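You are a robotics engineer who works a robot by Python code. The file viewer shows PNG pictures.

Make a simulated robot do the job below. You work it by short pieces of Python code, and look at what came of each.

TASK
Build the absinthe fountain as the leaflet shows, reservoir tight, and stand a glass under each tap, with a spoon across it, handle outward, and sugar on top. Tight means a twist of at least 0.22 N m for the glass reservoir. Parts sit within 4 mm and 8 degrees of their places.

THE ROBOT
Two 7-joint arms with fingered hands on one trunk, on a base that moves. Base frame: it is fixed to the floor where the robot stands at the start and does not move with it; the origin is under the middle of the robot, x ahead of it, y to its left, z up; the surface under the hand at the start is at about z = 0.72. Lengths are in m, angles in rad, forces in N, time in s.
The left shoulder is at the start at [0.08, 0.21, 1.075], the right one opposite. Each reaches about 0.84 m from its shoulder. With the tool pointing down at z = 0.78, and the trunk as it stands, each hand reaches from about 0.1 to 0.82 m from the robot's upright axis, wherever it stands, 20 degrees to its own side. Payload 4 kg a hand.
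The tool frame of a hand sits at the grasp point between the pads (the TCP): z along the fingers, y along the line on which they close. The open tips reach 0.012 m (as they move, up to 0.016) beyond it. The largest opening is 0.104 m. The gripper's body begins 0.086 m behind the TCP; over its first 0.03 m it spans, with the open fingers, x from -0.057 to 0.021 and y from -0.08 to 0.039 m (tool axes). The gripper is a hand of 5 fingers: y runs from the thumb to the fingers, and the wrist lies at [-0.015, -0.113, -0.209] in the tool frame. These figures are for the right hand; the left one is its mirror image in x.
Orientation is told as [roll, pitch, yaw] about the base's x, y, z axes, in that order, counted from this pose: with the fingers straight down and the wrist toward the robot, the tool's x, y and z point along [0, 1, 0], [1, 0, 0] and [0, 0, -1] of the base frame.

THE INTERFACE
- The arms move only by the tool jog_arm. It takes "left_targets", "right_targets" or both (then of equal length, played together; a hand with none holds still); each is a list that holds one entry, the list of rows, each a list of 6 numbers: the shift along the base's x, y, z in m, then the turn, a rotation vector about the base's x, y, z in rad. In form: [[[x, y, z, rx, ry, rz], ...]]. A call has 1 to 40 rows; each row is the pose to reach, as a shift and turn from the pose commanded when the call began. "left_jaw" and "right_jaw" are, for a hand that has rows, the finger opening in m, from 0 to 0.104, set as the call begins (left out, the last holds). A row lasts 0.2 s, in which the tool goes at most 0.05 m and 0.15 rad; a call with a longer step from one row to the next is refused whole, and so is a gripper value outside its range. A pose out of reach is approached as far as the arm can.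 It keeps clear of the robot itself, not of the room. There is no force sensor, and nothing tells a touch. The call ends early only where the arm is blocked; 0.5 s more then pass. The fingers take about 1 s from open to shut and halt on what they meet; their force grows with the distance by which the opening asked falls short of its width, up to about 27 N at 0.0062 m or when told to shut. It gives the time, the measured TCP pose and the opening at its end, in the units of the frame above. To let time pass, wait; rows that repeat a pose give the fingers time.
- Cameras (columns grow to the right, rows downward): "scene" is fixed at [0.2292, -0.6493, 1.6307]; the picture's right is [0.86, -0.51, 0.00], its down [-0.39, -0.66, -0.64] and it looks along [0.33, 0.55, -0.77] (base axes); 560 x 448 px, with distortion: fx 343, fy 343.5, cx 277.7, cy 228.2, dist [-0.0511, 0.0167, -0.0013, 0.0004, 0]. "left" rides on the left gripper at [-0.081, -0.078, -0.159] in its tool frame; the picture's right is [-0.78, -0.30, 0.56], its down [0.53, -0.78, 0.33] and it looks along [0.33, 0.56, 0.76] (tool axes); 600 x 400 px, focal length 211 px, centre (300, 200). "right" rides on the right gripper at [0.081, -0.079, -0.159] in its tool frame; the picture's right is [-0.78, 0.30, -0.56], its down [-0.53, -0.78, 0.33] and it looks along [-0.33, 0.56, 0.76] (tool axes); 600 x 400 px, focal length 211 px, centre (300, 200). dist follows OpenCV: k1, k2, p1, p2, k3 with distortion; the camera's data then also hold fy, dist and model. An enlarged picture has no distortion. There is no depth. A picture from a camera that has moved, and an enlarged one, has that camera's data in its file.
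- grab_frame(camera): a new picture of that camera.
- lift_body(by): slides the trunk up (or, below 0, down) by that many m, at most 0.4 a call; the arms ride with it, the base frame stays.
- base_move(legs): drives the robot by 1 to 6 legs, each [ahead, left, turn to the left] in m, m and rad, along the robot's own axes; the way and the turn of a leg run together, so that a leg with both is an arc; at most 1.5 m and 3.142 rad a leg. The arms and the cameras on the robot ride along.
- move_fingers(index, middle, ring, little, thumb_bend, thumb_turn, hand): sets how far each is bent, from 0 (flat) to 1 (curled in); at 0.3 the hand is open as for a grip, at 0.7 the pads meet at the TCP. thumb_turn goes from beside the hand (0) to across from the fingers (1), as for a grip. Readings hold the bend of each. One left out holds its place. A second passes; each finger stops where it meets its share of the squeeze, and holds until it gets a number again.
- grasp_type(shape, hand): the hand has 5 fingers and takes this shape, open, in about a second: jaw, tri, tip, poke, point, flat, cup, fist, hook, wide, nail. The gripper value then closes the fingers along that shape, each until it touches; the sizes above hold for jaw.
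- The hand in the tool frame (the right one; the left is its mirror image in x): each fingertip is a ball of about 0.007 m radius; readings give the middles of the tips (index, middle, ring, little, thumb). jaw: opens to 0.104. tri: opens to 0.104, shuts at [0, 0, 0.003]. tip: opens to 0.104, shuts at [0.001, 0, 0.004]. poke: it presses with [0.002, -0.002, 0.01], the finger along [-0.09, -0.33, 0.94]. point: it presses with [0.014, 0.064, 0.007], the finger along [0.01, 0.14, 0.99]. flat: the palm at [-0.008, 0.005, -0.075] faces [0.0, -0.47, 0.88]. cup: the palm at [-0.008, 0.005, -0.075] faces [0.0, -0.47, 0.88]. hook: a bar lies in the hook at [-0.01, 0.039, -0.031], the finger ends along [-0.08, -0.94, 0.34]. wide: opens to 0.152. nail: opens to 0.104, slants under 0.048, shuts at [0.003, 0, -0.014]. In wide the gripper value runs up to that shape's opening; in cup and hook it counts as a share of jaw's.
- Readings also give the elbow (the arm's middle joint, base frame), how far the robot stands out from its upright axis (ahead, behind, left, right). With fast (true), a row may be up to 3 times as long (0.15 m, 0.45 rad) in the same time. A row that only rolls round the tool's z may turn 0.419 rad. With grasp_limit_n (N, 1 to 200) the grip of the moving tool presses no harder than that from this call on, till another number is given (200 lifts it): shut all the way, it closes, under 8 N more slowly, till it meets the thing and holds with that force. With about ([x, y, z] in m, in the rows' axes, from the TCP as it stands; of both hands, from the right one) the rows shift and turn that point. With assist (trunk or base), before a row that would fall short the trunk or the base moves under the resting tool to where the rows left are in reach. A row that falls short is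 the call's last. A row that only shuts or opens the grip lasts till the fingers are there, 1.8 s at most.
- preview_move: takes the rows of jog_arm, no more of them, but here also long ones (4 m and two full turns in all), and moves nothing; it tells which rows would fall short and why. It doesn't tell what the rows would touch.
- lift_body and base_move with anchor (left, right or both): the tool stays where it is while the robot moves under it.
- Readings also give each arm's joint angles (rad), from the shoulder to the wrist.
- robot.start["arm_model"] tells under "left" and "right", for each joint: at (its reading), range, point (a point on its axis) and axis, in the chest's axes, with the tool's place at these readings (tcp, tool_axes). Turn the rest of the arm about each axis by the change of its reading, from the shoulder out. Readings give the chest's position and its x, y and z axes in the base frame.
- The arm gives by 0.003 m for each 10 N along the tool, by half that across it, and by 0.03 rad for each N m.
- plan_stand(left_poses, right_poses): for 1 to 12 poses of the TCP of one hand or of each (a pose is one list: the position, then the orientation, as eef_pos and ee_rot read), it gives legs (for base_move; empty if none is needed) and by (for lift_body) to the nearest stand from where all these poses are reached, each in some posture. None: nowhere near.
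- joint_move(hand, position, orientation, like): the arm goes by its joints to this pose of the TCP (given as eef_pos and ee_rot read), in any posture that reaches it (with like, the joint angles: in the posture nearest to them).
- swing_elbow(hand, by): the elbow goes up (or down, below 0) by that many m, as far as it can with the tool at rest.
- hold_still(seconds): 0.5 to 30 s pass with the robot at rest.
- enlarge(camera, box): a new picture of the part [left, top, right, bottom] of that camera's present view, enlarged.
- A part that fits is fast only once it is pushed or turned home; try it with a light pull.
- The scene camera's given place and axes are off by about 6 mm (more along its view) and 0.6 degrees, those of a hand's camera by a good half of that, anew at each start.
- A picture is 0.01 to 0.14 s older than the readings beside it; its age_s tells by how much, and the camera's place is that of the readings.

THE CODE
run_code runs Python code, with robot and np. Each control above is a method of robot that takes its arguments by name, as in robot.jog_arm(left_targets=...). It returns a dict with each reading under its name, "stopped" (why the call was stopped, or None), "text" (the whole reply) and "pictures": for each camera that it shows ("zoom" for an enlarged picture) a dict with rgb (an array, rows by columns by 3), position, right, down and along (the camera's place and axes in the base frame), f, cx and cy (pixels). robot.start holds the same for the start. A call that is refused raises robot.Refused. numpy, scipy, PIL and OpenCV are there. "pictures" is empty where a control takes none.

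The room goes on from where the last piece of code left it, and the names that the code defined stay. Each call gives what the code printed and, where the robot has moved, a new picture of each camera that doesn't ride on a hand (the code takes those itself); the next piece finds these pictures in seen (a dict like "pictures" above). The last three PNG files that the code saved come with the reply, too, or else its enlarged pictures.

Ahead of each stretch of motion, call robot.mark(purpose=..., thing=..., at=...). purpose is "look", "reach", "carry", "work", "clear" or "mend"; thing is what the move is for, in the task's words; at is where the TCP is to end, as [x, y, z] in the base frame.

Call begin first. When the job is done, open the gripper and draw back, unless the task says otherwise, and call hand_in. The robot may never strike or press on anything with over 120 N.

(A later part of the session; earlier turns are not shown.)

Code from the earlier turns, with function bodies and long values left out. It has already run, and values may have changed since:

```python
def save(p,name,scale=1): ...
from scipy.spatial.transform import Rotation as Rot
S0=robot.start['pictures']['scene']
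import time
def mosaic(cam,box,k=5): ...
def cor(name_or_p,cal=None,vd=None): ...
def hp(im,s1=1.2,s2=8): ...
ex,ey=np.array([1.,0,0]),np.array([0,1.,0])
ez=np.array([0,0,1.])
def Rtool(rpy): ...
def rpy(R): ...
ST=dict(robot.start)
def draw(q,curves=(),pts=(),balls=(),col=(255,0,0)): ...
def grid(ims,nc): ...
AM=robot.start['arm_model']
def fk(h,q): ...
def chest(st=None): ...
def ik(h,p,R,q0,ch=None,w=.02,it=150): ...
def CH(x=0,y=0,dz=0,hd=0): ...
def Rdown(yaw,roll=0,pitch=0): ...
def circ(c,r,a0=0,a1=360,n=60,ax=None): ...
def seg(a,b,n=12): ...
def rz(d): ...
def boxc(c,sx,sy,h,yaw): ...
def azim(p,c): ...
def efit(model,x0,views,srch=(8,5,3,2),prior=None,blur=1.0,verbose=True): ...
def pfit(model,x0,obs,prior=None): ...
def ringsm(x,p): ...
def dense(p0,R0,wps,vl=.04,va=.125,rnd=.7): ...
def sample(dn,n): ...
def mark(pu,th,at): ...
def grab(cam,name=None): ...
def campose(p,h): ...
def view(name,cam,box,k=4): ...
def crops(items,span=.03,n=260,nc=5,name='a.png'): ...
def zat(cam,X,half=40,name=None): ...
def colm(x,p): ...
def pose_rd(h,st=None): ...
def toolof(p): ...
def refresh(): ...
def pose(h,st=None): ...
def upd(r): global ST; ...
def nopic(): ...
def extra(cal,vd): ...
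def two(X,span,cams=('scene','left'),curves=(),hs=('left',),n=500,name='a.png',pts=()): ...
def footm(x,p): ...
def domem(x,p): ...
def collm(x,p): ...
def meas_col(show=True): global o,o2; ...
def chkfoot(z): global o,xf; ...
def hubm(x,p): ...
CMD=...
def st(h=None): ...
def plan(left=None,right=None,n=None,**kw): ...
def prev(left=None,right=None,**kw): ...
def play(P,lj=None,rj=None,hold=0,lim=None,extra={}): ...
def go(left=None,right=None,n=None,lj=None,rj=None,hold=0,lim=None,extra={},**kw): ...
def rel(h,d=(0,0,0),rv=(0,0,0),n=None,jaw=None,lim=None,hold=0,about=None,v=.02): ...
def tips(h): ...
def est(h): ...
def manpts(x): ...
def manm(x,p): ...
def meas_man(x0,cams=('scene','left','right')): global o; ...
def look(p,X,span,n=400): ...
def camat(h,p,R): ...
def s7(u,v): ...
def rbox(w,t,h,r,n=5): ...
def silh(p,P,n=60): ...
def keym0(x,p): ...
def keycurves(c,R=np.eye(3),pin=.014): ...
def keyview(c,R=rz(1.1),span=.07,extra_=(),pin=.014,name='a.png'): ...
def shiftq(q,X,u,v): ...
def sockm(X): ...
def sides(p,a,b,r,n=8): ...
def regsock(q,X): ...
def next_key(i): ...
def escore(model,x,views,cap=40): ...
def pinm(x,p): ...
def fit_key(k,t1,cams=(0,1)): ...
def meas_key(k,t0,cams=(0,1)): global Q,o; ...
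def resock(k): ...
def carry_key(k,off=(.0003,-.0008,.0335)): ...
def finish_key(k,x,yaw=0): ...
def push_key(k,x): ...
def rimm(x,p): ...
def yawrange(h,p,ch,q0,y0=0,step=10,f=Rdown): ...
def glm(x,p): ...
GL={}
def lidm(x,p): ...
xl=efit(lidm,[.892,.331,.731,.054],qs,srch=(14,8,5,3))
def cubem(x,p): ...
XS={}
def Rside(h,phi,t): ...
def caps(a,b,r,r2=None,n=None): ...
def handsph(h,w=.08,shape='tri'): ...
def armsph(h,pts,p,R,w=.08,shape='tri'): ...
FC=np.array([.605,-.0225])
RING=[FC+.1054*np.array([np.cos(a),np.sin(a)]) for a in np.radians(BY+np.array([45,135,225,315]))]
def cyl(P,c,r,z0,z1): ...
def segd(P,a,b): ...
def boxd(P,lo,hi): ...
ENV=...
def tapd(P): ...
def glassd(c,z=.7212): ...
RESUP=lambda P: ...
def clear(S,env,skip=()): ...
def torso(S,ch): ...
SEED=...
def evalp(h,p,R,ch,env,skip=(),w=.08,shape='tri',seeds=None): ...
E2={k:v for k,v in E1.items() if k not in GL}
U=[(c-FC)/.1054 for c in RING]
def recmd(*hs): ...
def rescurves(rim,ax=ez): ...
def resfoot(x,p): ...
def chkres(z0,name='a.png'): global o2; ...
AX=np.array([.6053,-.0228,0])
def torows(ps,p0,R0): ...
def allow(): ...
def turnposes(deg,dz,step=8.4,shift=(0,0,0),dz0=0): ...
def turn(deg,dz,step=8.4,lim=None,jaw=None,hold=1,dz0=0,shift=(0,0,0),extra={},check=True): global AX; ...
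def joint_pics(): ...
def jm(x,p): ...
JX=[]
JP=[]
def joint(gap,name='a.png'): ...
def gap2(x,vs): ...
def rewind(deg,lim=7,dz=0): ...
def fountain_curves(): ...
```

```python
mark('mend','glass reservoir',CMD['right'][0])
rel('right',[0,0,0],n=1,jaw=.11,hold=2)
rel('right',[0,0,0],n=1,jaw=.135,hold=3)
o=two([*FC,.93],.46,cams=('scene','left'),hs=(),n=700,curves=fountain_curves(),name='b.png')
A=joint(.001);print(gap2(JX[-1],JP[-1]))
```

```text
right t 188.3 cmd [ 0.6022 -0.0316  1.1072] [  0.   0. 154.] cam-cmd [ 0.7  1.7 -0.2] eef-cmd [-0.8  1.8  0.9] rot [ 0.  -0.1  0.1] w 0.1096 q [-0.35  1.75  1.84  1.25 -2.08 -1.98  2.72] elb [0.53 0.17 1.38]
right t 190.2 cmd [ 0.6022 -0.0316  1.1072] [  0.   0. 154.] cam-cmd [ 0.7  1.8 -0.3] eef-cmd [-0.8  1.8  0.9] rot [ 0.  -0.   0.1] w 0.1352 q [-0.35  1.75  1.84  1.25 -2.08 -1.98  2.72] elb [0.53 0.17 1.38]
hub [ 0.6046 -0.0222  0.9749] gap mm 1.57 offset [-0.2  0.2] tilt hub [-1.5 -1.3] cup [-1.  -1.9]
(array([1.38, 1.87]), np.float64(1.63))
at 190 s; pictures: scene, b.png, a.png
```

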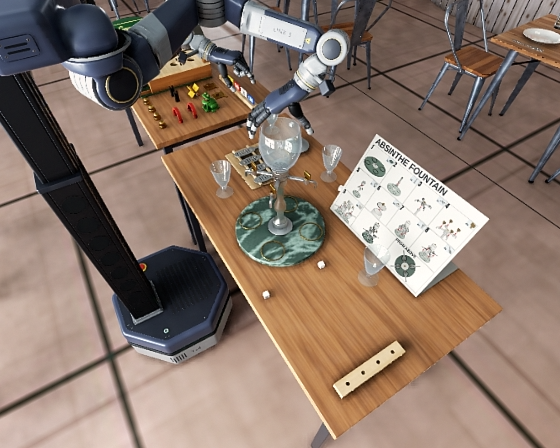

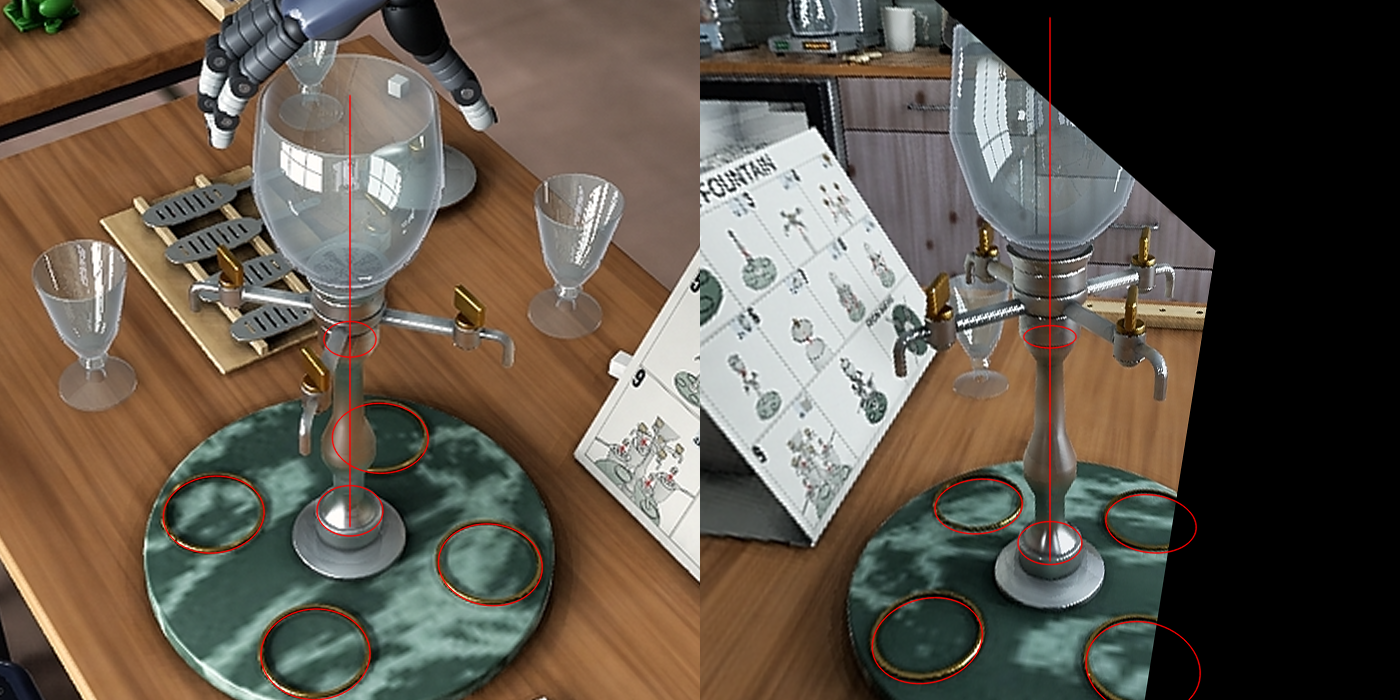

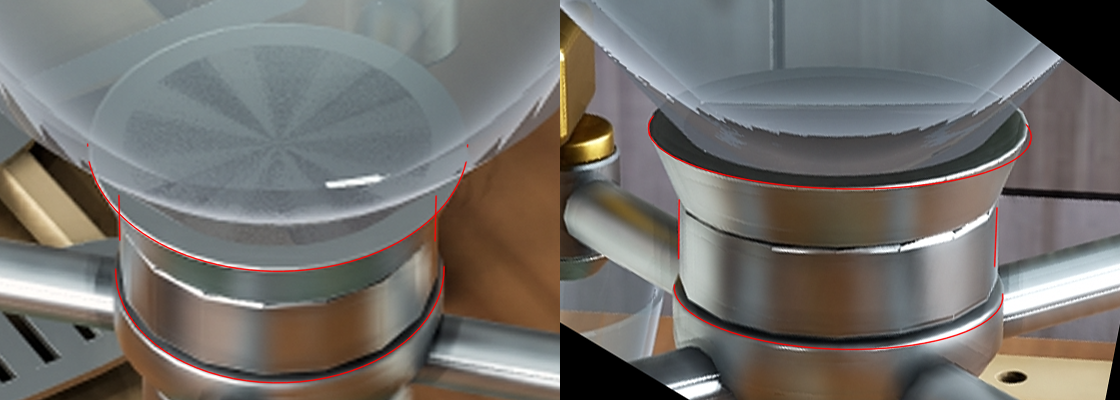

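```python
mark('work','glass reservoir',[.605,-.022,1.106])
R=Rdown(86);tp=AX+[0,0,CMD['right'][0][2]]+R@[.0045,0,0]
ps=turnposes(292,0,16);d=tp-ps[-1][0];ps=[(p+d*(i+1)/len(ps),Q) for i,(p,Q) in enumerate(ps)]
play({'right':ps},extra={'fast':True},hold=1)
rel('right',[0,0,0],n=1,jaw=0.0,hold=2,lim=16);print(ST['right_fingertips'])
def yerr():
    f=lambda R:np.degrees(Rot.from_matrix(R@CMD['right'][1].T).as_rotvec()[2])
    cp,cR=chest();return np.round([f(pose('right')[1]),f(pose_rd('right')[1]),f(cR@fk('right',ST['right_joint angles'])[1])],2)
print('yaw err',yerr());ims=joint(.0015)
turn(-30,-.0002,dz0=-.0005,check=False);print('yaw err',yerr(),ST['right_fingertips'])
ims+=joint(.0012);print(gap2(JX[-1],JP[-1]));save(grid(ims,2),'a.png')
```

```text
right t 194.8 cmd [ 0.6015 -0.0252  1.1072] [ 0.  0. 86.] cam-cmd [ 0.3  1.3 -0.9] eef-cmd [-1.3  0.6  1. ] rot [-0.1 -0.   0.1] w 0.1352 q [-0.25  1.86  1.89  1.58 -1.62 -1.86 -2.74] elb [0.53 0.14 1.41]
right t 196.9 cmd [ 0.6015 -0.0252  1.1072] [ 0.  0. 86.] cam-cmd [-1.1  3.1  0.2] eef-cmd [0.6 1.4 2. ] rot [-0.4 -0.1 -0. ] w 0.1031 q [-0.26  1.87  1.88  1.58 -1.62 -1.86 -2.74] elb [0.53 0.13 1.41]
[[0.0058, 0.06, 0.0013], [-0.0112, 0.0568, 0.0026], [-0.0276, 0.052, -0.0002], [-0.0431, 0.0521, -0.0159], [-0.0004, -0.0615, 0.0014]]
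yaw err [-0.04 -0.06 -0.08]
hub [ 0.6036 -0.024   0.9751] gap mm 1.41 offset [0.7 0.8] tilt hub [-0.3  0.4] cup [-1. -2.]
right t 198.4 cmd [ 0.6023 -0.023   1.1065] [ 0.  0. 56.] cam-cmd [1.4 2.6 2.2] eef-cmd [0.7 1.6 2.6] rot [ 0.  -0.2  3.1] w 0.0963 q [-0.31  1.93  1.88  1.8  -1.45 -1.71 -2.46] elb [0.52 0.15 1.43]
yaw err [3.15 3.07 3.16] [[0.0102, 0.0611, 0.0019], [-0.0111, 0.0553, 0.0042], [-0.0281, 0.0512, 0.0003], [-0.0431, 0.0521, -0.0159], [-0.0105, -0.0589, 0.0004]]
hub [ 0.6036 -0.0218  0.9749] gap mm 1.62 offset [-0.4  0.3] tilt hub [-1.5 -0.6] cup [-1.2 -1.5]
(array([1.31, 1.96]), np.float64(1.64))
at 198 s; pictures: scene, a.png
```

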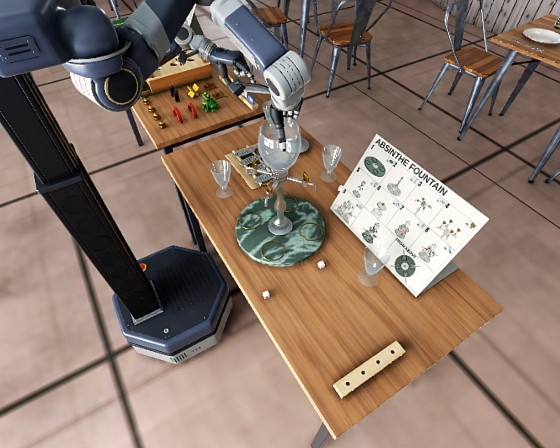

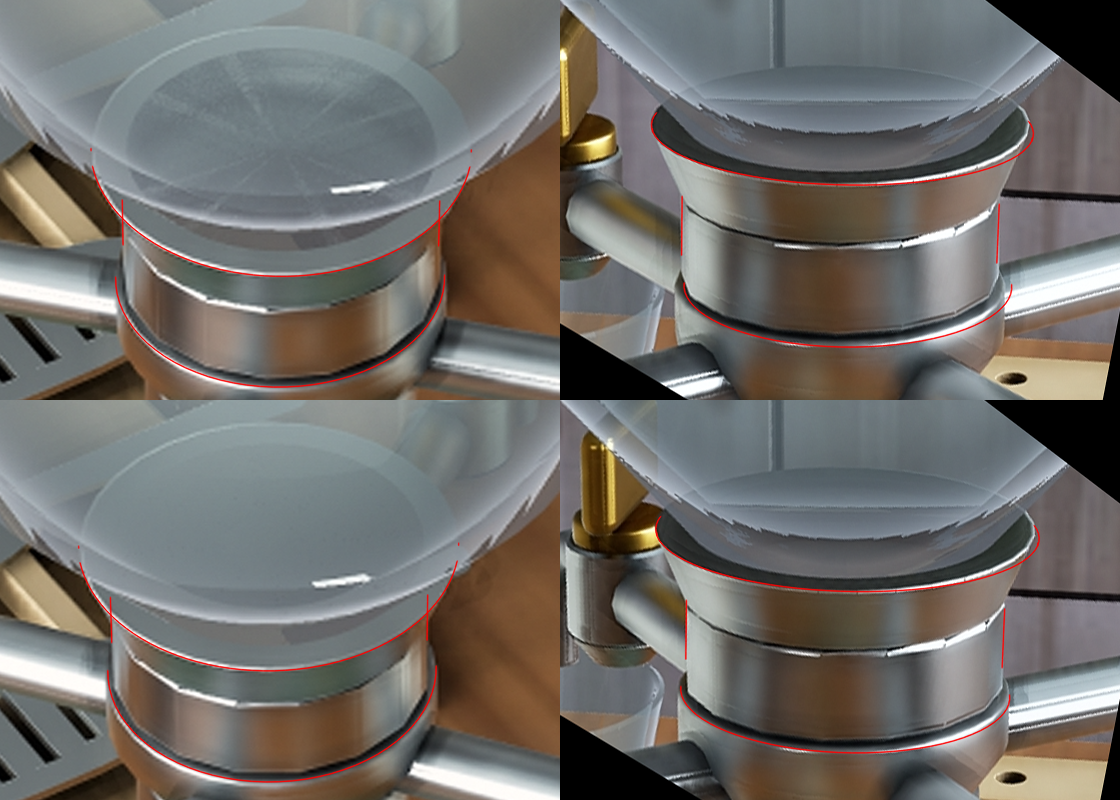

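```python
def tapm(x,p,ks=(0,1,2,3)):
    c=np.array(x[:3]);R=Rot.from_euler('xyz',x[3:6],degrees=True).as_matrix();out=[]
    for k in ks:
        u=R@rz(45+90*k)@ex;w=R[:,2];s=c+u*.0778-w*.0018;t=c+u*.1054
        out+=sides(p,s-w*.002,s-w*.014,.0087,6)+sides(p,t-w*.019,t-w*.030,.0035,6)+sides(p,c+u*.035-w*.0085,c+u*.066-w*.0085,.0046,8)
    return out
def meas_taps(x0,cams=('scene','left'),name='a.png'):
    o=two([*FC,.965],.25,cams=cams,hs=(),n=800,name=name);vs=[b for a,b in o];best=[]
    m=lambda x,p:tapm(x,p,(1,2,3) if p['cam']=='scene' else (0,1,2))
    for dy in (-4,-2,0,2,4):
        x=efit(m,np.array(x0)+[0,0,0,0,0,dy],vs,srch=(8,5,3,2),verbose=False);best.append((escore(m,x,vs),x))
    x=max(best,key=lambda b:b[0])[1];print('manifold',x);save(grid([draw(q,m(x,q))[220:620] for q in vs],2),name);return x
xt=meas_taps([.6036,-.022,.9745,1,-1,-6])
def meas_base():
    z=look(cor(zat('scene',[*FC,.74],55)),[*FC,.74],.33,900);best=[]
    m=lambda x,p:ringsm([x[0],x[1],.7368,x[2],.1057,.0379],p)
    for y in (-6,-3,0,1.2,3):
        x=efit(m,[*FC,y],[z],srch=(8,5,3),verbose=False);best.append((escore(m,x,[z]),x))
    x=max(best,key=lambda b:b[0])[1];print('base',x);return x
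xbase=meas_base()
o=two([*FC,1.06],.2,cams=('scene','right'),hs=(),n=500,name='b.png')
```

```text
manifold [ 0.6037 -0.0205  0.9738  1.8185 -1.9518 -6.8767]
base [ 0.6053 -0.0222  1.3173]
at 198 s; pictures: a.png, b.png
```

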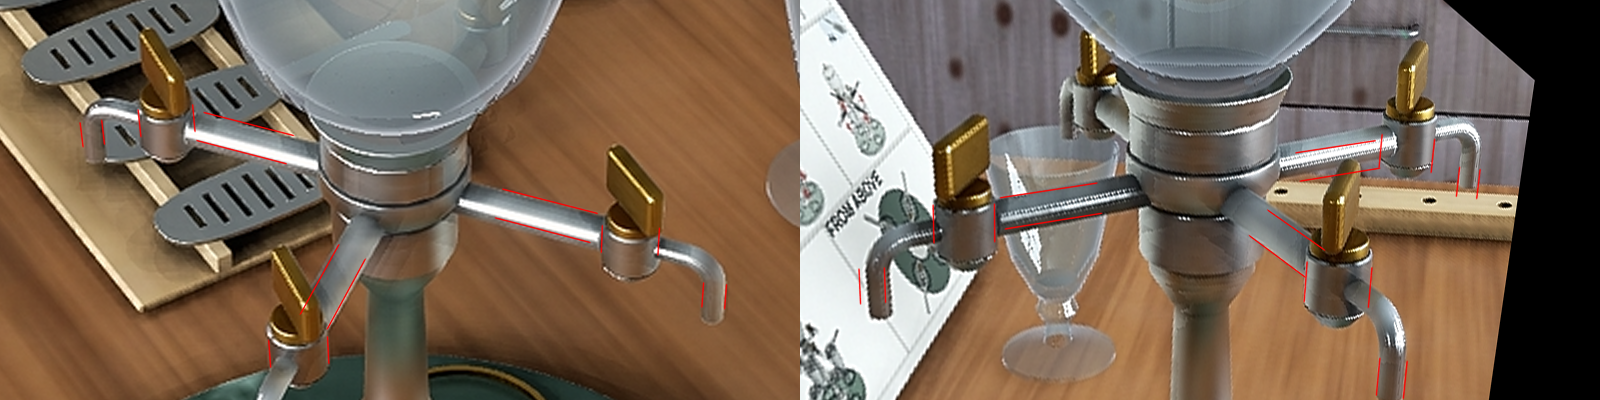

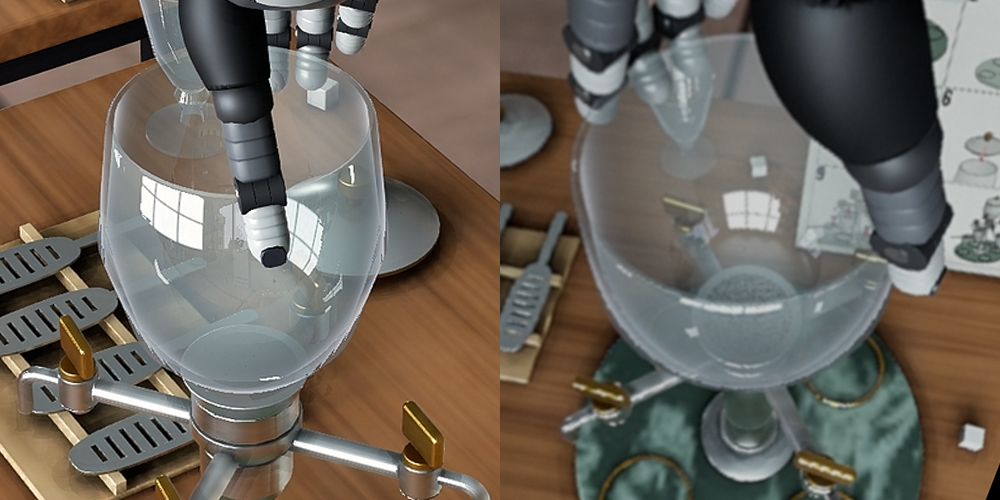

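```python
turn(17,0,step=5,check=False);print('yaw err',yerr(),ST['right_fingertips'])
def meas_taps(x0,cams=('scene','left'),name='a.png',dys=(-4,-2,0,2,4)):
    o=two([*FC,.965],.25,cams=cams,hs=(),n=800,name=name);vs=[b for a,b in o];best=[]
    m=lambda x,p:tapm(x,p,(1,2,3) if p['cam']=='scene' else (0,1,2))
    for dy in dys:
      for tx,ty in ((0,0),(1.5,-1.5),(-1.5,1.5)):
        x=efit(m,np.array(x0)+[0,0,0,tx,ty,dy],vs,srch=(8,5,3,2),verbose=False);best.append((escore(m,x,vs),x))
    x=max(best,key=lambda b:b[0])[1];print('manifold',x);save(grid([draw(q,m(x,q))[220:620] for q in vs],2),name);return x
xt=meas_taps([.6045,-.022,.9745,0,0,-3])
```

```text
right t 199.9 cmd [ 0.6017 -0.0242  1.1065] [ 0.  0. 73.] cam-cmd [ 0.9 -0.2  1.8] eef-cmd [2.2 0.9 3.7] rot [-0.2 -0.3 -0.1] w 0.0957 q [-0.27  1.9   1.89  1.68 -1.55 -1.79 -2.59] elb [0.53 0.14 1.43]
yaw err [-0.08 -0.06  0.07] [[0.0034, 0.0622, 0.0015], [-0.014, 0.0531, 0.0036], [-0.0267, 0.0513, -0.0007], [-0.0431, 0.0521, -0.0159], [0.0038, -0.0593, 0.002]]
manifold [ 0.6028 -0.022   0.9752 -1.1822 -0.2823 -2.7327]
at 200 s; pictures: scene, a.png
```

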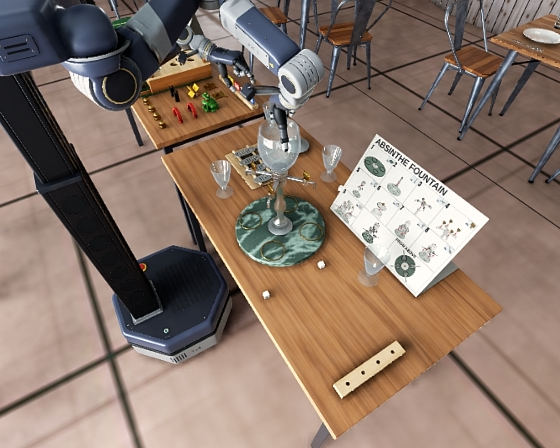

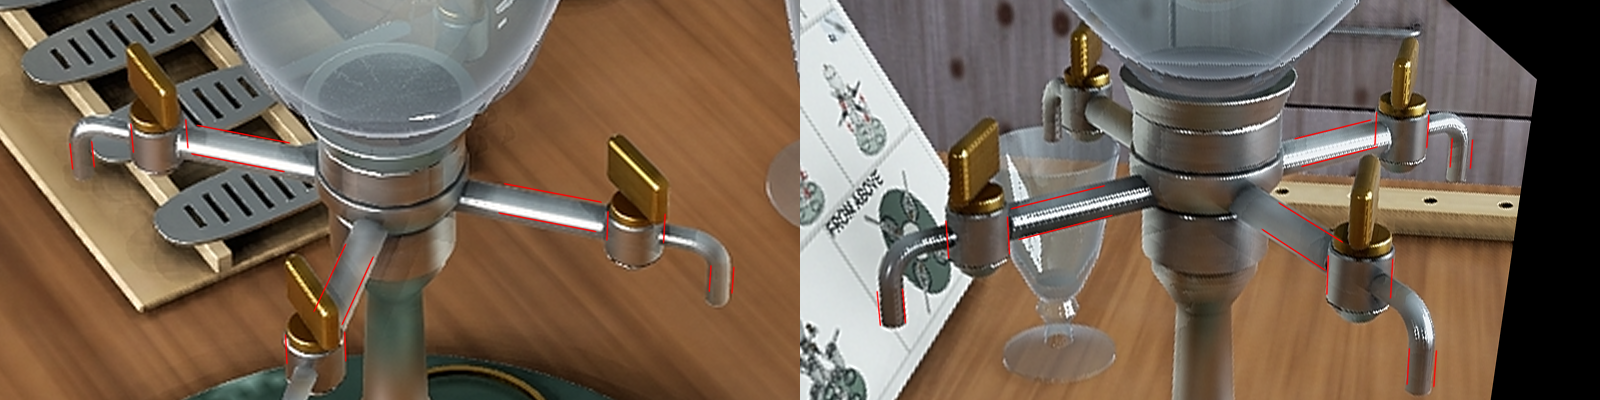

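```python
turn(4.2,0,step=2.2,check=False,shift=(.0008,0,0));print('yaw err',yerr())
mark('clear','glass reservoir',CMD['right'][0]+[0,0,.07])
rel('right',[0,0,0],n=1,jaw=.132,hold=2)
xt=meas_taps([.6045,-.022,.9745,0,0,1],dys=(-2,0,2),name='b.png')
A=joint(.0015);print(gap2(JX[-1],JP[-1]))
```

```text
right t 201.0 cmd [ 0.6024 -0.0245  1.1065] [ 0.   0.  77.2] cam-cmd [1.7 0.6 1.5] eef-cmd [1.7 1.  3.3] rot [-0.1  0.2 -0.3] w 0.0967 q [-0.26  1.89  1.89  1.64 -1.57 -1.81 -2.63] elb [0.53 0.14 1.42]
yaw err [-0.34 -0.42 -0.39]
right t 203.0 cmd [ 0.6024 -0.0245  1.1065] [ 0.   0.  77.2] cam-cmd [-1.   1.  -0.9] eef-cmd [-1.1 -0.2 -0.1] rot [0.1 0.3 0.1] w 0.1314 q [-0.26  1.88  1.9   1.64 -1.57 -1.81 -2.64] elb [0.53 0.13 1.42]
manifold [ 0.605  -0.0213  0.9752 -0.7555  0.9725  2.6884]
hub [ 0.6048 -0.0221  0.9749] gap mm 1.81 offset [-0.2  0.1] tilt hub [-1.5 -0.9] cup [-0.  -1.3]
(array([1.85, 2.15]), np.float64(2.0))
at 203 s; pictures: scene, b.png, a.png
```

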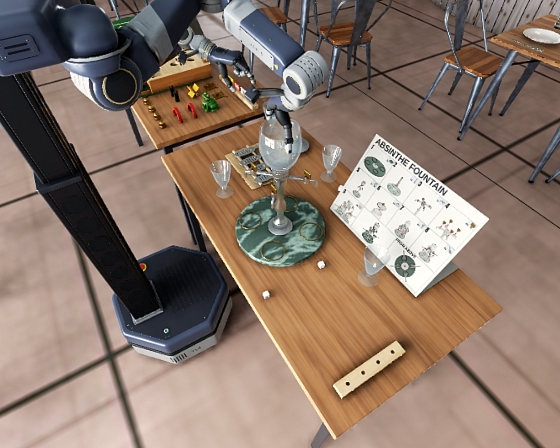

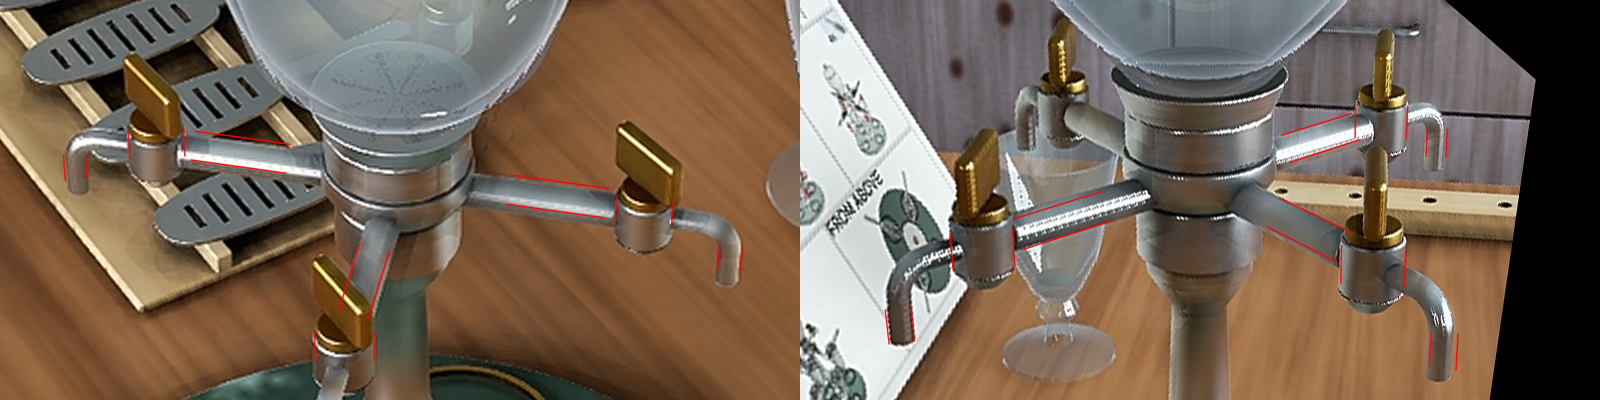

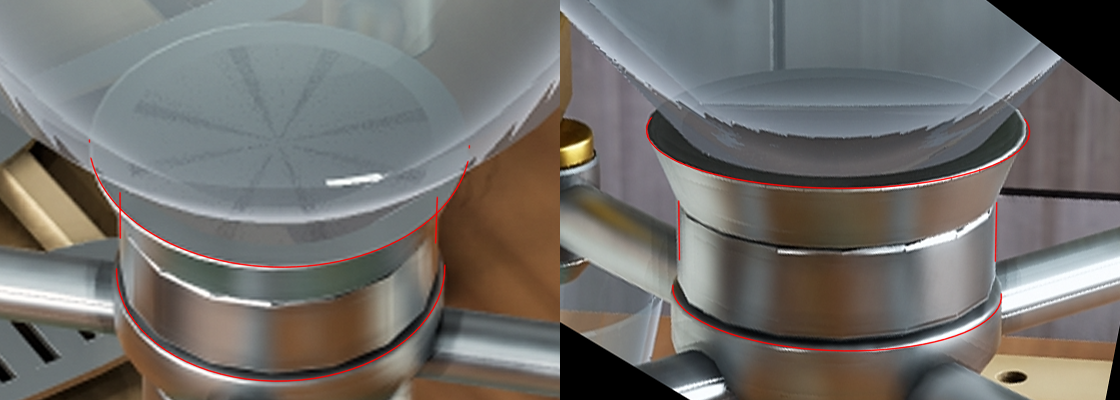

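```python
def track(h,ps,q0=None,ch=None,w=.004,env=None,skip=(),wd=.08,shape='tri',show=4,carry=None):
    q=np.array(ST[h+'_joint angles'] if q0 is None else q0,float);ch=ch or chest();worst=(9,''),(9,''),9,9;emax=0;rows=[]
    for i,(p,R) in enumerate(ps):
        q,e,m,pts=ik(h,p,R,q,ch,w=w,it=20);emax=max(emax,e)
        if env is not None:
            A,H=armsph(h,pts,np.array(p),R,wd,shape)
            if carry is not None: H=np.vstack([H,np.c_[carry[:,:3]@R.T+p,carry[:,3]]])
            worst=min(worst[0],clear(A,env)+(i,)),min(worst[1],clear(H,env,skip)+(i,)),min(worst[2],round(torso(np.vstack([A[8:],H]),ch),3)),min(worst[3],round(float(m),2))
        rows.append(pts[3])
    print(' ',h,'err %.3f'%emax,'arm',worst[0],'hand',worst[1],'torso',worst[2],'lim',worst[3],'q',q.round(2),'elb',[np.round(rows[j],2).tolist() for j in np.linspace(0,len(rows)-1,show).astype(int)[1:]])
    return q
def path(p0,R0,W,**kw):
    d=dense(p0,R0,W,**kw);return sample(d,int(np.ceil(d[0][-1]+1.6)))
# test of the tracker on an earlier move: start pose to the first key
for w in (0,.002,.01):
    track('right',path([.4215,-.073,.943],Rdown(0),[([.43,-.25,.94],Rdown(1.2)),([.485,-.52,.88],None),([.491,-.5455,.815],None)]),robot.start['right_joint angles'],CH(),w)
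print('seen [0.26 1.38 1.49 1.24 -0.72 -1.55 -1.51] elb [0.37 -0.27 1.02]')
ENV['res']=lambda P:np.minimum(cyl(P,FC,.058,1.02,1.128),cyl(P,FC,.03,.98,1.1))
p=CMD['right'][0].copy()
WR=[(p+[0,0,.065],None,.8),([.58,-.17,1.19],Rdown(30,20,0)),([.60,-.36,1.10],Rside('right',20,40))]
for w in (0,.002,.01): q=track('right',path(*CMD['right'],WR)[2:],w=w,env=ENV,wd=.13,shape='wide')
KN=np.array([xl[0],xl[1],.7595]);Rl=Rside('left',-28,52)
WL=[(KN-Rl[:,2]*.06+[0,0,.14+.02],Rl)]
q=track('left',path(*CMD['left'],WL),env=ENV,wd=.05,shape='tip')
ch=CH(.18,.254,.11)
q=track('left',path(WL[0][0]-[0,0,.14],Rl,[(KN,Rl)]),q,ch,env=ENV,wd=.05,shape='tip',skip=('lid','table'))
Rp=Rside('left',-80,52);top_=np.array([.604,-.024,1.126+.035])
q=track('left',path(KN,Rl,[(KN+[0,0,.08],None),([.78,.25,1.05],Rside('left',-50,52)),([.65,.08,1.2],Rp),(top_+[0,0,.03],None),(top_,None)]),q,ch,env=ENV,wd=.02,shape='tip',skip=('lid','table'))
nopic()
```

```text
right err 0.000 arm (9, '') hand (9, '') torso 9 lim 9 q [ 0.27  1.22  1.25  1.24 -0.49 -1.63 -1.37] elb [[0.28, -0.03, 0.95], [0.36, -0.18, 0.98], [0.35, -0.27, 0.97]]
  right err 0.000 arm (9, '') hand (9, '') torso 9 lim 9 q [ 0.25  1.29  1.36  1.24 -0.6  -1.59 -1.43] elb [[0.28, -0.02, 0.96], [0.37, -0.17, 1.0], [0.36, -0.26, 0.99]]
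  right err 0.000 arm (9, '') hand (9, '') torso 9 lim 9 q [ 0.24  1.47  1.62  1.24 -0.84 -1.47 -1.57] elb [[0.27, 0.01, 1.02], [0.37, -0.15, 1.09], [0.37, -0.26, 1.05]]
seen [0.26 1.38 1.49 1.24 -0.72 -1.55 -1.51] elb [0.37 -0.27 1.02]
  right err 0.000 arm (0.145, 'res', 0) hand (0.027, 'res', 0) torso 0.172 lim 0.04 q [ 0.59  1.84  2.26  1.57 -0.75 -1.22 -1.04] elb [[0.53, -0.0, 1.44], [0.51, -0.09, 1.42], [0.51, -0.1, 1.41]]
  right err 0.000 arm (0.145, 'res', 0) hand (0.027, 'res', 0) torso 0.172 lim 0.04 q [ 0.52  1.75  2.13  1.57 -0.67 -1.29 -0.95] elb [[0.53, -0.0, 1.44], [0.51, -0.09, 1.42], [0.52, -0.09, 1.38]]
  right err 0.000 arm (0.14, 'res', 23) hand (0.027, 'res', 0) torso 0.172 lim 0.05 q [ 0.43  1.56  1.92  1.57 -0.51 -1.4  -0.78] elb [[0.53, -0.0, 1.44], [0.52, -0.08, 1.4], [0.54, -0.06, 1.33]]
  left err 0.000 arm (0.223, 'g4', 13) hand (0.13, 'g1', 16) torso 0.138 lim 0.76 q [-0.05  0.65 -0.53  1.1  -0.43 -1.15  1.95] elb [[0.29, 0.52, 1.03], [0.34, 0.51, 1.03], [0.43, 0.47, 1.07]]
  left err 0.000 arm (0.09, 'g4', 3) hand (0.036, 'g1', 0) torso 0.145 lim 0.61 q [-0.17  0.77 -0.51  0.65 -0.5  -0.9   2.18] elb [[0.44, 0.45, 0.94], [0.45, 0.44, 0.95], [0.45, 0.44, 0.96]]
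  left err 0.000 arm (0.093, 'g4', 0) hand (0.022, 'res', 20) torso 0.124 lim 0.11 q [-0.73  1.28 -0.51  1.35  0.04 -1.78  1.53] elb [[0.45, 0.45, 0.95], [0.5, 0.37, 1.04], [0.48, 0.28, 1.08]]
at 203 s; pictures: n.png
```

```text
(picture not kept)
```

```python
TG=22;HG=.100
def gpose(h,c,phi,z0=.7212): return np.array([c[0],c[1],z0+HG]),Rside(h,phi,TG)
def back(pR,d,up=0):
    p,R=pR;z=R[:,2].copy();z[2]=0;z/=np.linalg.norm(z);return p-z*d+[0,0,up],R
G3=gpose('right',GL['g3'],45);pre3=back(G3,.085,.03)
WR=[(p+[0,0,.065],None,.8),([.59,-.17,1.19],Rdown(35,15,0)),([.64,-.33,1.12],Rside('right',55,45)),(pre3[0]+[0,0,.14],pre3[1])]
q=track('right',path(*CMD['right'],WR)[2:],env=ENV,wd=.13,shape='wide')
ch=CH(.18,.254,.11)
q1=track('right',[pre3]*2,q,ch,env=ENV,wd=.1)
qn,e,m,pts=ik('right',*pre3,[-.3,.6,0,.8,0,-.5,0],ch);print(qn,pts[3])
GS=lambda R:np.c_[(np.array([[0,0,.012],[0,0,-.02],[0,0,-.05],[0,0,-.085]]))@R,[.036,.03,.025,.015]]
FR=gpose('right',RING[3],75,.737);EG={k:v for k,v in ENV.items() if k not in('g3','lid')}
W=[(G3[0],G3[1]),(G3[0]+[0,0,.04],None),back(FR,.07,.02),(FR[0]+[0,0,.015],None),FR]
q=track('right',path(*pre3,W),qn,ch,env=EG,wd=.1,skip=('table','base'))
EG['G3']=glassd(RING[3],.737)
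G4=gpose('right',GL['g4'],75);pre4=back(G4,.085,.02)
W=[back(FR,.08,.01),([.52,-.2,.86],Rside('right',60,TG)),([.44,-.08,.86],Rside('right',65,TG)),([.44,.06,.85],G4[1]),pre4,G4]
q=track('right',path(*FR,W),q,ch,env=EG,wd=.1,skip=('table','G3','g4'),show=7)
NR=gpose('right',RING[2],55,.737)
W=[(G4[0]+[0,0,.035],None),([.45,.12,.858],None),([.44,-.08,.858],NR[1]),back(NR,.04,.02),(NR[0]+[0,0,.015],None),NR]
q=track('right',path(*G4,W),q,ch,env=EG,wd=.07,skip=('table','g4'),show=7,carry=GS(G4[1]))
nopic()
```

```text
right err 0.000 arm (0.145, 'res', 0) hand (0.026, 'res', 0) torso 0.172 lim 0.06 q [ 1.08  1.16  2.12  0.21 -0.64 -1.28 -0.7 ] elb [[0.53, -0.01, 1.44], [0.51, -0.1, 1.39], [0.4, -0.19, 1.21]]
  right err 0.000 arm (0.127, 'table', 0) hand (0.054, 'g3', 0) torso 0.285 lim 0.16 q [ 1.09  1.14  2.05  0.19 -0.57 -1.27 -0.69] elb [[0.4, -0.2, 1.07], [0.4, -0.2, 1.07], [0.4, -0.19, 1.07]]
[ 1.1314  1.0154  0.5091  0.1933  0.8997 -1.2457 -0.5534] [ 0.3714 -0.1756  1.0118]
  right err 0.000 arm (0.054, 'taps', 11) hand (0.027, 'column', 11) torso 0.159 lim 0.2 q [ 0.6   0.42  0.4   1.11  1.1  -1.56 -0.31] elb [[0.4, -0.11, 0.97], [0.38, -0.07, 0.93], [0.35, -0.01, 0.9]]
  right err 0.000 arm (0.058, 'taps', 0) hand (0.037, 'column', 0) torso -0.086 lim 0.03 q [ 0.8  -0.77 -0.36  1.9   1.18 -0.99 -0.52] elb [[0.35, -0.05, 0.91], [0.3, -0.01, 0.89], [0.25, 0.07, 0.89], [0.18, 0.15, 0.92], [0.12, 0.19, 0.96], [0.1, 0.2, 0.98]]
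  right err 0.000 arm (0.086, 'g4', 0) hand (-0.001, 'base', 14) torso -0.084 lim 0.35 q [ 0.4  -0.16  0.78  1.65  1.38 -1.45 -0.23] elb [[0.08, 0.19, 0.99], [0.09, 0.18, 0.98], [0.13, 0.15, 0.94], [0.16, 0.12, 0.91], [0.22, 0.08, 0.89], [0.21, 0.08, 0.89]]
at 203 s; pictures: n.png
```

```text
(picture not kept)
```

```python
def postures(h,p,R,ch,n=60,env=None):
    rg=np.array(AM[h]['range']);rs=np.random.RandomState(1);out=[]
    for i in range(n):
        q,e,m,pts=ik(h,p,R,rg[:,0]+(rg[:,1]-rg[:,0])*(.1+.8*rs.rand(7)),ch,w=0,it=40)
        if e<.001 and m>.1 and all(np.abs(q-o[0]).max()>.35 for o in out): out.append((q,m,pts[3]))
    return out
def jpath(h,q0,q1,ch,env,wd=.1,shape='tri',n=25):
    cp,cR=ch;wa=wh=(9,);tt=9;T=[]
    for i,q in enumerate(np.linspace(q0,q1,n)):
        p,R,pts,_=fk(h,q);p=cR@p+cp;A,H=armsph(h,pts@cR.T+cp,p,cR@R,wd,shape);wa=min(wa,clear(A,env)+(i,));wh=min(wh,clear(H,env)+(i,));tt=min(tt,torso(np.vstack([A[8:],H]),ch));T.append(p)
    print('  joint path arm',wa,'hand',wh,'torso %.3f'%tt,np.round(T[::6],2).tolist())
G3=gpose('right',GL['g3'],35);pre3=back(G3,.085,.03)
for qq,m,el in sorted(postures('right',*pre3,ch),key=lambda o:o[0][2]): print(qq.round(2),round(m,2),el.round(2))
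```

```text
[ 1.46  1.31 -2.4   0.73  0.87  0.76  2.15] 0.16 [ 0.28 -0.25  1.12]
[ 1.58  0.91 -1.28  0.73  2.37 -0.74 -0.37] 0.29 [ 0.24 -0.19  1.  ]
[ 1.51  0.8  -0.91  0.73  1.99 -0.83 -0.27] 0.36 [ 0.26 -0.17  0.97]
[ 1.36  0.72 -0.47  0.73  1.62 -0.96 -0.23] 0.5 [ 0.29 -0.14  0.95]
[ 1.22  0.69 -0.1   0.73  1.37 -1.06 -0.24] 0.65 [ 0.32 -0.12  0.94]
[ 1.14  0.69  0.08  0.73 -1.89  1.1   2.88] 0.12 [ 0.33 -0.12  0.94]
[ 1.    0.72  0.45  0.73  1.01 -1.19 -0.3 ] 0.69 [ 0.37 -0.11  0.95]
[ 0.87  0.78  0.83  0.73  0.75 -1.28 -0.38] 0.69 [ 0.4  -0.1   0.96]
[ 0.77  0.94  1.35  0.73  0.33 -1.36 -0.53] 0.64 [ 0.44 -0.11  1.  ]
[-1.55 -0.98  1.67  0.73  2.62 -0.69 -0.46] 0.17 [ 0.23 -0.2   1.02]
[-1.55 -0.94  1.78  0.73 -0.66  0.72  2.74] 0.21 [ 0.23 -0.2   1.  ]
[ 0.78  1.14  1.88  0.73 -0.16 -1.38 -0.73] 0.63 [ 0.47 -0.14  1.06]
[0.88 1.3  2.34 0.73 2.52 1.31 2.23] 0.22 [ 0.46 -0.17  1.12]
[-1.67 -0.77  2.36  0.73  1.87 -0.87 -0.25] 0.19 [ 0.26 -0.16  0.96]
[ 0.89  1.31  2.39  0.73 -0.67 -1.3  -0.93] 0.17 [ 0.45 -0.18  1.12]
at 203 s; pictures: none, as the robot has not moved
```

```python
def rchain(q0,w=.004):
    W=[(G3[0],G3[1]),(G3[0]+[0,0,.04],None),back(FR,.07,.02),(FR[0]+[0,0,.015],None),FR];E={k:v for k,v in EG.items() if k!='G3'}
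    q=track('right',path(*pre3,W),q0,ch,w,env=E,wd=.1,skip=('table','base'))
    W=[back(FR,.08,.01),([.52,-.2,.86],Rside('right',65,TG)),([.45,-.08,.86],Rside('right',75,TG)),([.46,.06,.85],G4[1]),pre4,G4]
    q=track('right',path(*FR,W),q,ch,w,env=EG,wd=.1,skip=('table','G3','g4'),show=5)
    W=[(G4[0]+[0,0,.035],None),([.455,.12,.858],None),([.445,-.08,.858],NR[1]),back(NR,.04,.02),(NR[0]+[0,0,.015],None),NR]
    q=track('right',path(*G4,W),q,ch,w,env=EG,wd=.07,skip=('table','g4','base'),show=5,carry=GS(G4[1]))
G4=gpose('right',GL['g4'],85);pre4=back(G4,.085,.02);NR=gpose('right',RING[2],65,.737)
for q0 in ([1.36,.72,-.47,.73,1.62,-.96,-.23],[1.51,.8,-.91,.73,1.99,-.83,-.27],[1.58,.91,-1.28,.73,2.37,-.74,-.37]):
    print(q0);rchain(q0)
WR=[(p+[0,0,.065],None,.8),([.59,-.17,1.19],Rdown(35,15,0)),([.63,-.30,1.12],Rside('right',50,45))]
qa=track('right',path(*CMD['right'],WR)[2:],env=ENV,wd=.13,shape='wide')
jpath('right',qa,[1.51,.8,-.91,.73,1.99,-.83,-.27],chest(),ENV)
nopic()
```

```text
[1.36, 0.72, -0.47, 0.73, 1.62, -0.96, -0.23]
  right err 0.000 arm (0.083, 'taps', 12) hand (0.027, 'column', 12) torso 0.19 lim 0.53 q [ 1.21  0.44 -0.57  1.11  1.51 -1.32 -0.25] elb [[0.31, -0.12, 0.94], [0.29, -0.11, 0.93], [0.29, -0.07, 0.91]]
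  right err 0.035 arm (0.073, 'taps', 17) hand (0.036, 'column', 0) torso -0.08 lim 0.0 q [ 0.9  -0.65 -0.41  1.87  1.09 -1.23 -0.46] elb [[0.26, -0.07, 0.91], [0.25, 0.04, 0.88], [0.19, 0.16, 0.92], [0.13, 0.19, 0.96]]
  right err 0.000 arm (0.071, 'taps', 1) hand (0.042, 'taps', 12) torso -0.079 lim 0.08 q [ 0.71  0.03  0.58  1.54  1.24 -1.72 -0.3 ] elb [[0.13, 0.18, 0.95], [0.18, 0.13, 0.91], [0.25, 0.07, 0.89], [0.26, 0.06, 0.88]]
[1.51, 0.8, -0.91, 0.73, 1.99, -0.83, -0.27]
  right err 0.000 arm (0.091, 'taps', 12) hand (0.027, 'column', 12) torso 0.209 lim 0.39 q [ 1.4   0.53 -0.94  1.11  1.71 -1.2  -0.25] elb [[0.28, -0.15, 0.95], [0.27, -0.14, 0.95], [0.27, -0.1, 0.92]]
  right err 0.035 arm (0.073, 'taps', 17) hand (0.036, 'column', 0) torso -0.08 lim 0.0 q [ 0.9  -0.65 -0.41  1.87  1.09 -1.23 -0.46] elb [[0.23, -0.09, 0.92], [0.25, 0.04, 0.88], [0.19, 0.16, 0.92], [0.13, 0.19, 0.96]]
  right err 0.000 arm (0.071, 'taps', 1) hand (0.042, 'taps', 12) torso -0.079 lim 0.08 q [ 0.71  0.03  0.58  1.54  1.24 -1.72 -0.3 ] elb [[0.13, 0.18, 0.95], [0.18, 0.13, 0.91], [0.25, 0.07, 0.89], [0.26, 0.06, 0.88]]
[1.58, 0.91, -1.28, 0.73, 2.37, -0.74, -0.37]
  right err 0.000 arm (0.093, 'taps', 12) hand (0.027, 'column', 12) torso 0.226 lim 0.32 q [ 1.5   0.62 -1.2   1.11  1.9  -1.09 -0.28] elb [[0.26, -0.18, 0.98], [0.25, -0.16, 0.97], [0.25, -0.13, 0.94]]
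  right err 0.035 arm (0.073, 'taps', 17) hand (0.036, 'column', 0) torso -0.08 lim 0.0 q [ 0.9  -0.65 -0.41  1.87  1.09 -1.23 -0.46] elb [[0.21, -0.11, 0.93], [0.25, 0.04, 0.88], [0.19, 0.16, 0.92], [0.13, 0.19, 0.96]]
  right err 0.000 arm (0.071, 'taps', 1) hand (0.042, 'taps', 12) torso -0.079 lim 0.08 q [ 0.71  0.03  0.58  1.54  1.24 -1.72 -0.3 ] elb [[0.13, 0.18, 0.95], [0.18, 0.13, 0.91], [0.25, 0.07, 0.89], [0.26, 0.06, 0.88]]
  right err 0.000 arm (0.145, 'res', 0) hand (0.026, 'res', 0) torso 0.172 lim 0.06 q [ 0.52  1.74  2.02  1.38 -0.93 -1.57 -1.03] elb [[0.53, 0.01, 1.44], [0.52, -0.06, 1.42], [0.52, -0.09, 1.38]]
  joint path arm (0.143, 'res', 8) hand (0.136, 'g3', 24) torso 0.250 [[0.63, -0.3, 1.12], [0.55, -0.52, 1.27], [0.61, -0.53, 1.34], [0.68, -0.46, 1.21], [0.67, -0.38, 0.99]]
at 203 s; pictures: n.png
```

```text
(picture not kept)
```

```python
def spoond(k): return lambda P:np.minimum(segd(P,[*(RING[k]-U[k]*.03),.865],[*(RING[k]+U[k]*.03),.865])-.017,segd(P,[*RING[k],.865],[*(RING[k]+U[k]*.108),.865])-.006)
E3=dict(E2);E3.update({f'S{k}':spoond(k) for k in range(4)})
t0=time.time()
for stand in ((.18,.254,0),(.18,.254,-.1),(.25,.15,0),(.25,.15,.1),(.25,.05,.05),(.3,.1,.1),(.2,.05,0)):
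    ch_=CH(*stand);res=[]
    for t in (50,62,75,90):
        for phi in (-158,-135,-112,-90,-68,-45):
            b=evalp('left',[*XS['s4'][:2],.731],Rside('left',phi,t),ch_,E3,('table',),.035,'tip',seeds=SEED['left'][::2])
            if b: res.append((round(min(b[0],b[4][0]),3),t,phi,b[1][1],float(b[3])))
    print(stand,sorted(res)[::-1][:5])
print(time.time()-t0);nopic()
```

```text
(0.18, 0.254, 0) []
(0.18, 0.254, -0.1) [(-0.045, 50, -68, 'S0', 0.02)]
(0.25, 0.15, 0) [(0.052, 50, -112, 'S0', 0.41), (0.035, 62, -112, 'S0', 0.52), (0.032, 90, -135, 'S0', 0.45), (0.023, 90, -112, 'S0', 0.55), (0.023, 75, -112, 'S0', 0.57)]
(0.25, 0.15, 0.1) [(np.float64(0.02), 75, -112, 'S0', 0.13), (np.float64(0.019), 90, -112, 'S0', 0.13), (0.019, 75, -90, 'S0', 0.33), (0.0, 75, -68, 'taps', 0.17), (-0.007, 62, -90, 'S0', 0.44)]
(0.25, 0.05, 0.05) [(0.045, 75, -135, 'S0', 0.33), (0.043, 50, -112, 'S0', 0.4), (0.033, 90, -158, 'S0', 0.29), (0.032, 90, -135, 'S0', 0.64), (0.031, 62, -112, 'S0', 0.59)]
(0.3, 0.1, 0.1) [(0.057, 75, -135, 'S0', 0.49), (0.053, 50, -112, 'S0', 0.54), (0.04, 90, -135, 'S0', 0.71), (0.038, 62, -112, 'S0', 0.69), (0.033, 90, -158, 'S0', 0.46)]
(0.2, 0.05, 0) [(0.027, 90, -135, 'S0', 0.3), (0.025, 62, -112, 'S0', 0.25), (0.023, 90, -112, 'S0', 0.51), (0.019, 75, -112, 'S0', 0.43), (0.009, 75, -90, 'S0', 0.64)]
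30.533520936965942
at 203 s; pictures: n.png
```

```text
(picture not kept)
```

```python
G3=gpose('right',GL['g3'],40);pre3=back(G3,.085,.03)
p=CMD['right'][0].copy()
WR=[(p+[0,0,.065],None,.8),([.59,-.17,1.19],Rdown(35,15,0)),([.64,-.32,1.12],Rside('right',55,45)),(pre3[0]+[0,0,.14],pre3[1])]
KN=np.array([xl[0],xl[1],.7595]);Rl=Rside('left',-28,52);preL=KN-Rl[:,2]*.055
WL=[(preL+[0,0,.14],Rl)]
track('right',path(*CMD['right'],WR)[2:],env=ENV,wd=.13,shape='wide')
r=prev(left=WL,right=WR)
if r['text'].startswith('every row'):
    mark('reach','lid',KN)
    go(left=WL,right=WR,lj=.05,vl=.045,va=.135)
```

```text
right err 0.000 arm (0.14, 'res', 22) hand (0.027, 'res', 0) torso 0.172 lim 0.06 q [ 0.94  1.23  2.17  0.53 -0.56 -1.33 -0.8 ] elb [[0.53, -0.01, 1.44], [0.51, -0.1, 1.4], [0.44, -0.18, 1.23]]
25 rows: every row is in reach
left t 208.8 cmd [0.8624 0.3475 0.9428] [-38.   0.  62.] cam-cmd [ 0.9  0.7 -2.6] eef-cmd [ 0.2  0.8 -1.8] rot [0.2 0.  0.1] w 0.0485 q [-0.05  0.64 -0.54  1.03 -0.46 -1.09  2.01] elb [0.42 0.47 1.07]
right t 208.8 cmd [ 0.6741 -0.3807  0.9912] [ 68.   0. -50.] cam-cmd [ 3.   1.6 -0.7] eef-cmd [2.9 0.1 1.1] rot [-0.   0.2  0.3] w 0.1314 q [ 0.94  1.23  2.17  0.52 -0.57 -1.33 -0.79] elb [ 0.44 -0.18  1.23]
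at 209 s; pictures: scene
```

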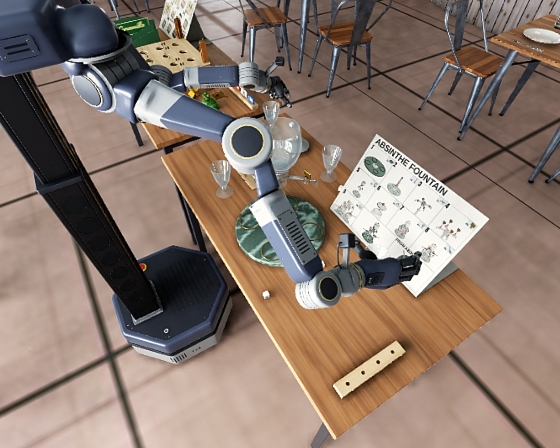

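```python
upd(robot.swing_elbow(hand='right',by=-.14));st('right')
upd(robot.grasp_type(shape='tri',hand='right'));print(ST['right_fingertips'])
upd(robot.lift_body(by=-.14))
for h in CMD: CMD[h]=(CMD[h][0]+[0,0,-.14],CMD[h][1])
st();print(ST['chest position'])
def lidcurves(c,ax=ez):
    ax=np.array(ax);return [circ(c,.0549,ax=ax),circ(c+ax*.0325,.0108,ax=ax),circ(c+ax*.0235,.0108,ax=ax)]
o=two(KN-[0,0,.01],.14,curves=lidcurves(xl[:3]))
o2=two([*GL['g3'][:2],.79],.18,cams=('scene','right'),hs=('right',),curves=glm(GL['g3'],dict(position=S0['position'])),name='b.png')
```

```text
right t 211.2 cmd [ 0.6741 -0.3807  0.9912] [ 68.   0. -50.] cam-cmd [ 2.5  1.3 -0.8] eef-cmd [ 1.9 -1.   0.1] rot [0.1 0.2 0.3] w 0.1314 q [ 1.03  0.86  0.56  0.53  0.9  -1.27 -0.4 ] elb [ 0.38 -0.13  1.11]
[[0.0086, 0.0567, 0.0036], [-0.009, 0.0598, 0.0043], [-0.024, -0.0071, -0.051], [-0.037, -0.0088, -0.0555], [0.0022, -0.0596, 0.0015]]
left t 214.4 cmd [0.8624 0.3475 0.8028] [-38.   0.  62.] cam-cmd [-0.7  1.6 -1.4] eef-cmd [-0.3  2.4 -1.8] rot [ 0.2 -0.1  0.1] w 0.0485 q [-0.06  0.64 -0.54  1.03 -0.46 -1.09  2.01] elb [0.43 0.47 0.93]
right t 214.4 cmd [ 0.6741 -0.3807  0.8512] [ 68.   0. -50.] cam-cmd [2.3 1.  0.1] eef-cmd [2.9 0.5 1.3] rot [0.  0.2 0.3] w 0.104 q [ 1.03  0.86  0.54  0.53  0.91 -1.27 -0.4 ] elb [ 0.38 -0.13  0.97]
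[0.1801, 0.255, 1.1817]
at 214 s; pictures: scene, a.png, b.png
```

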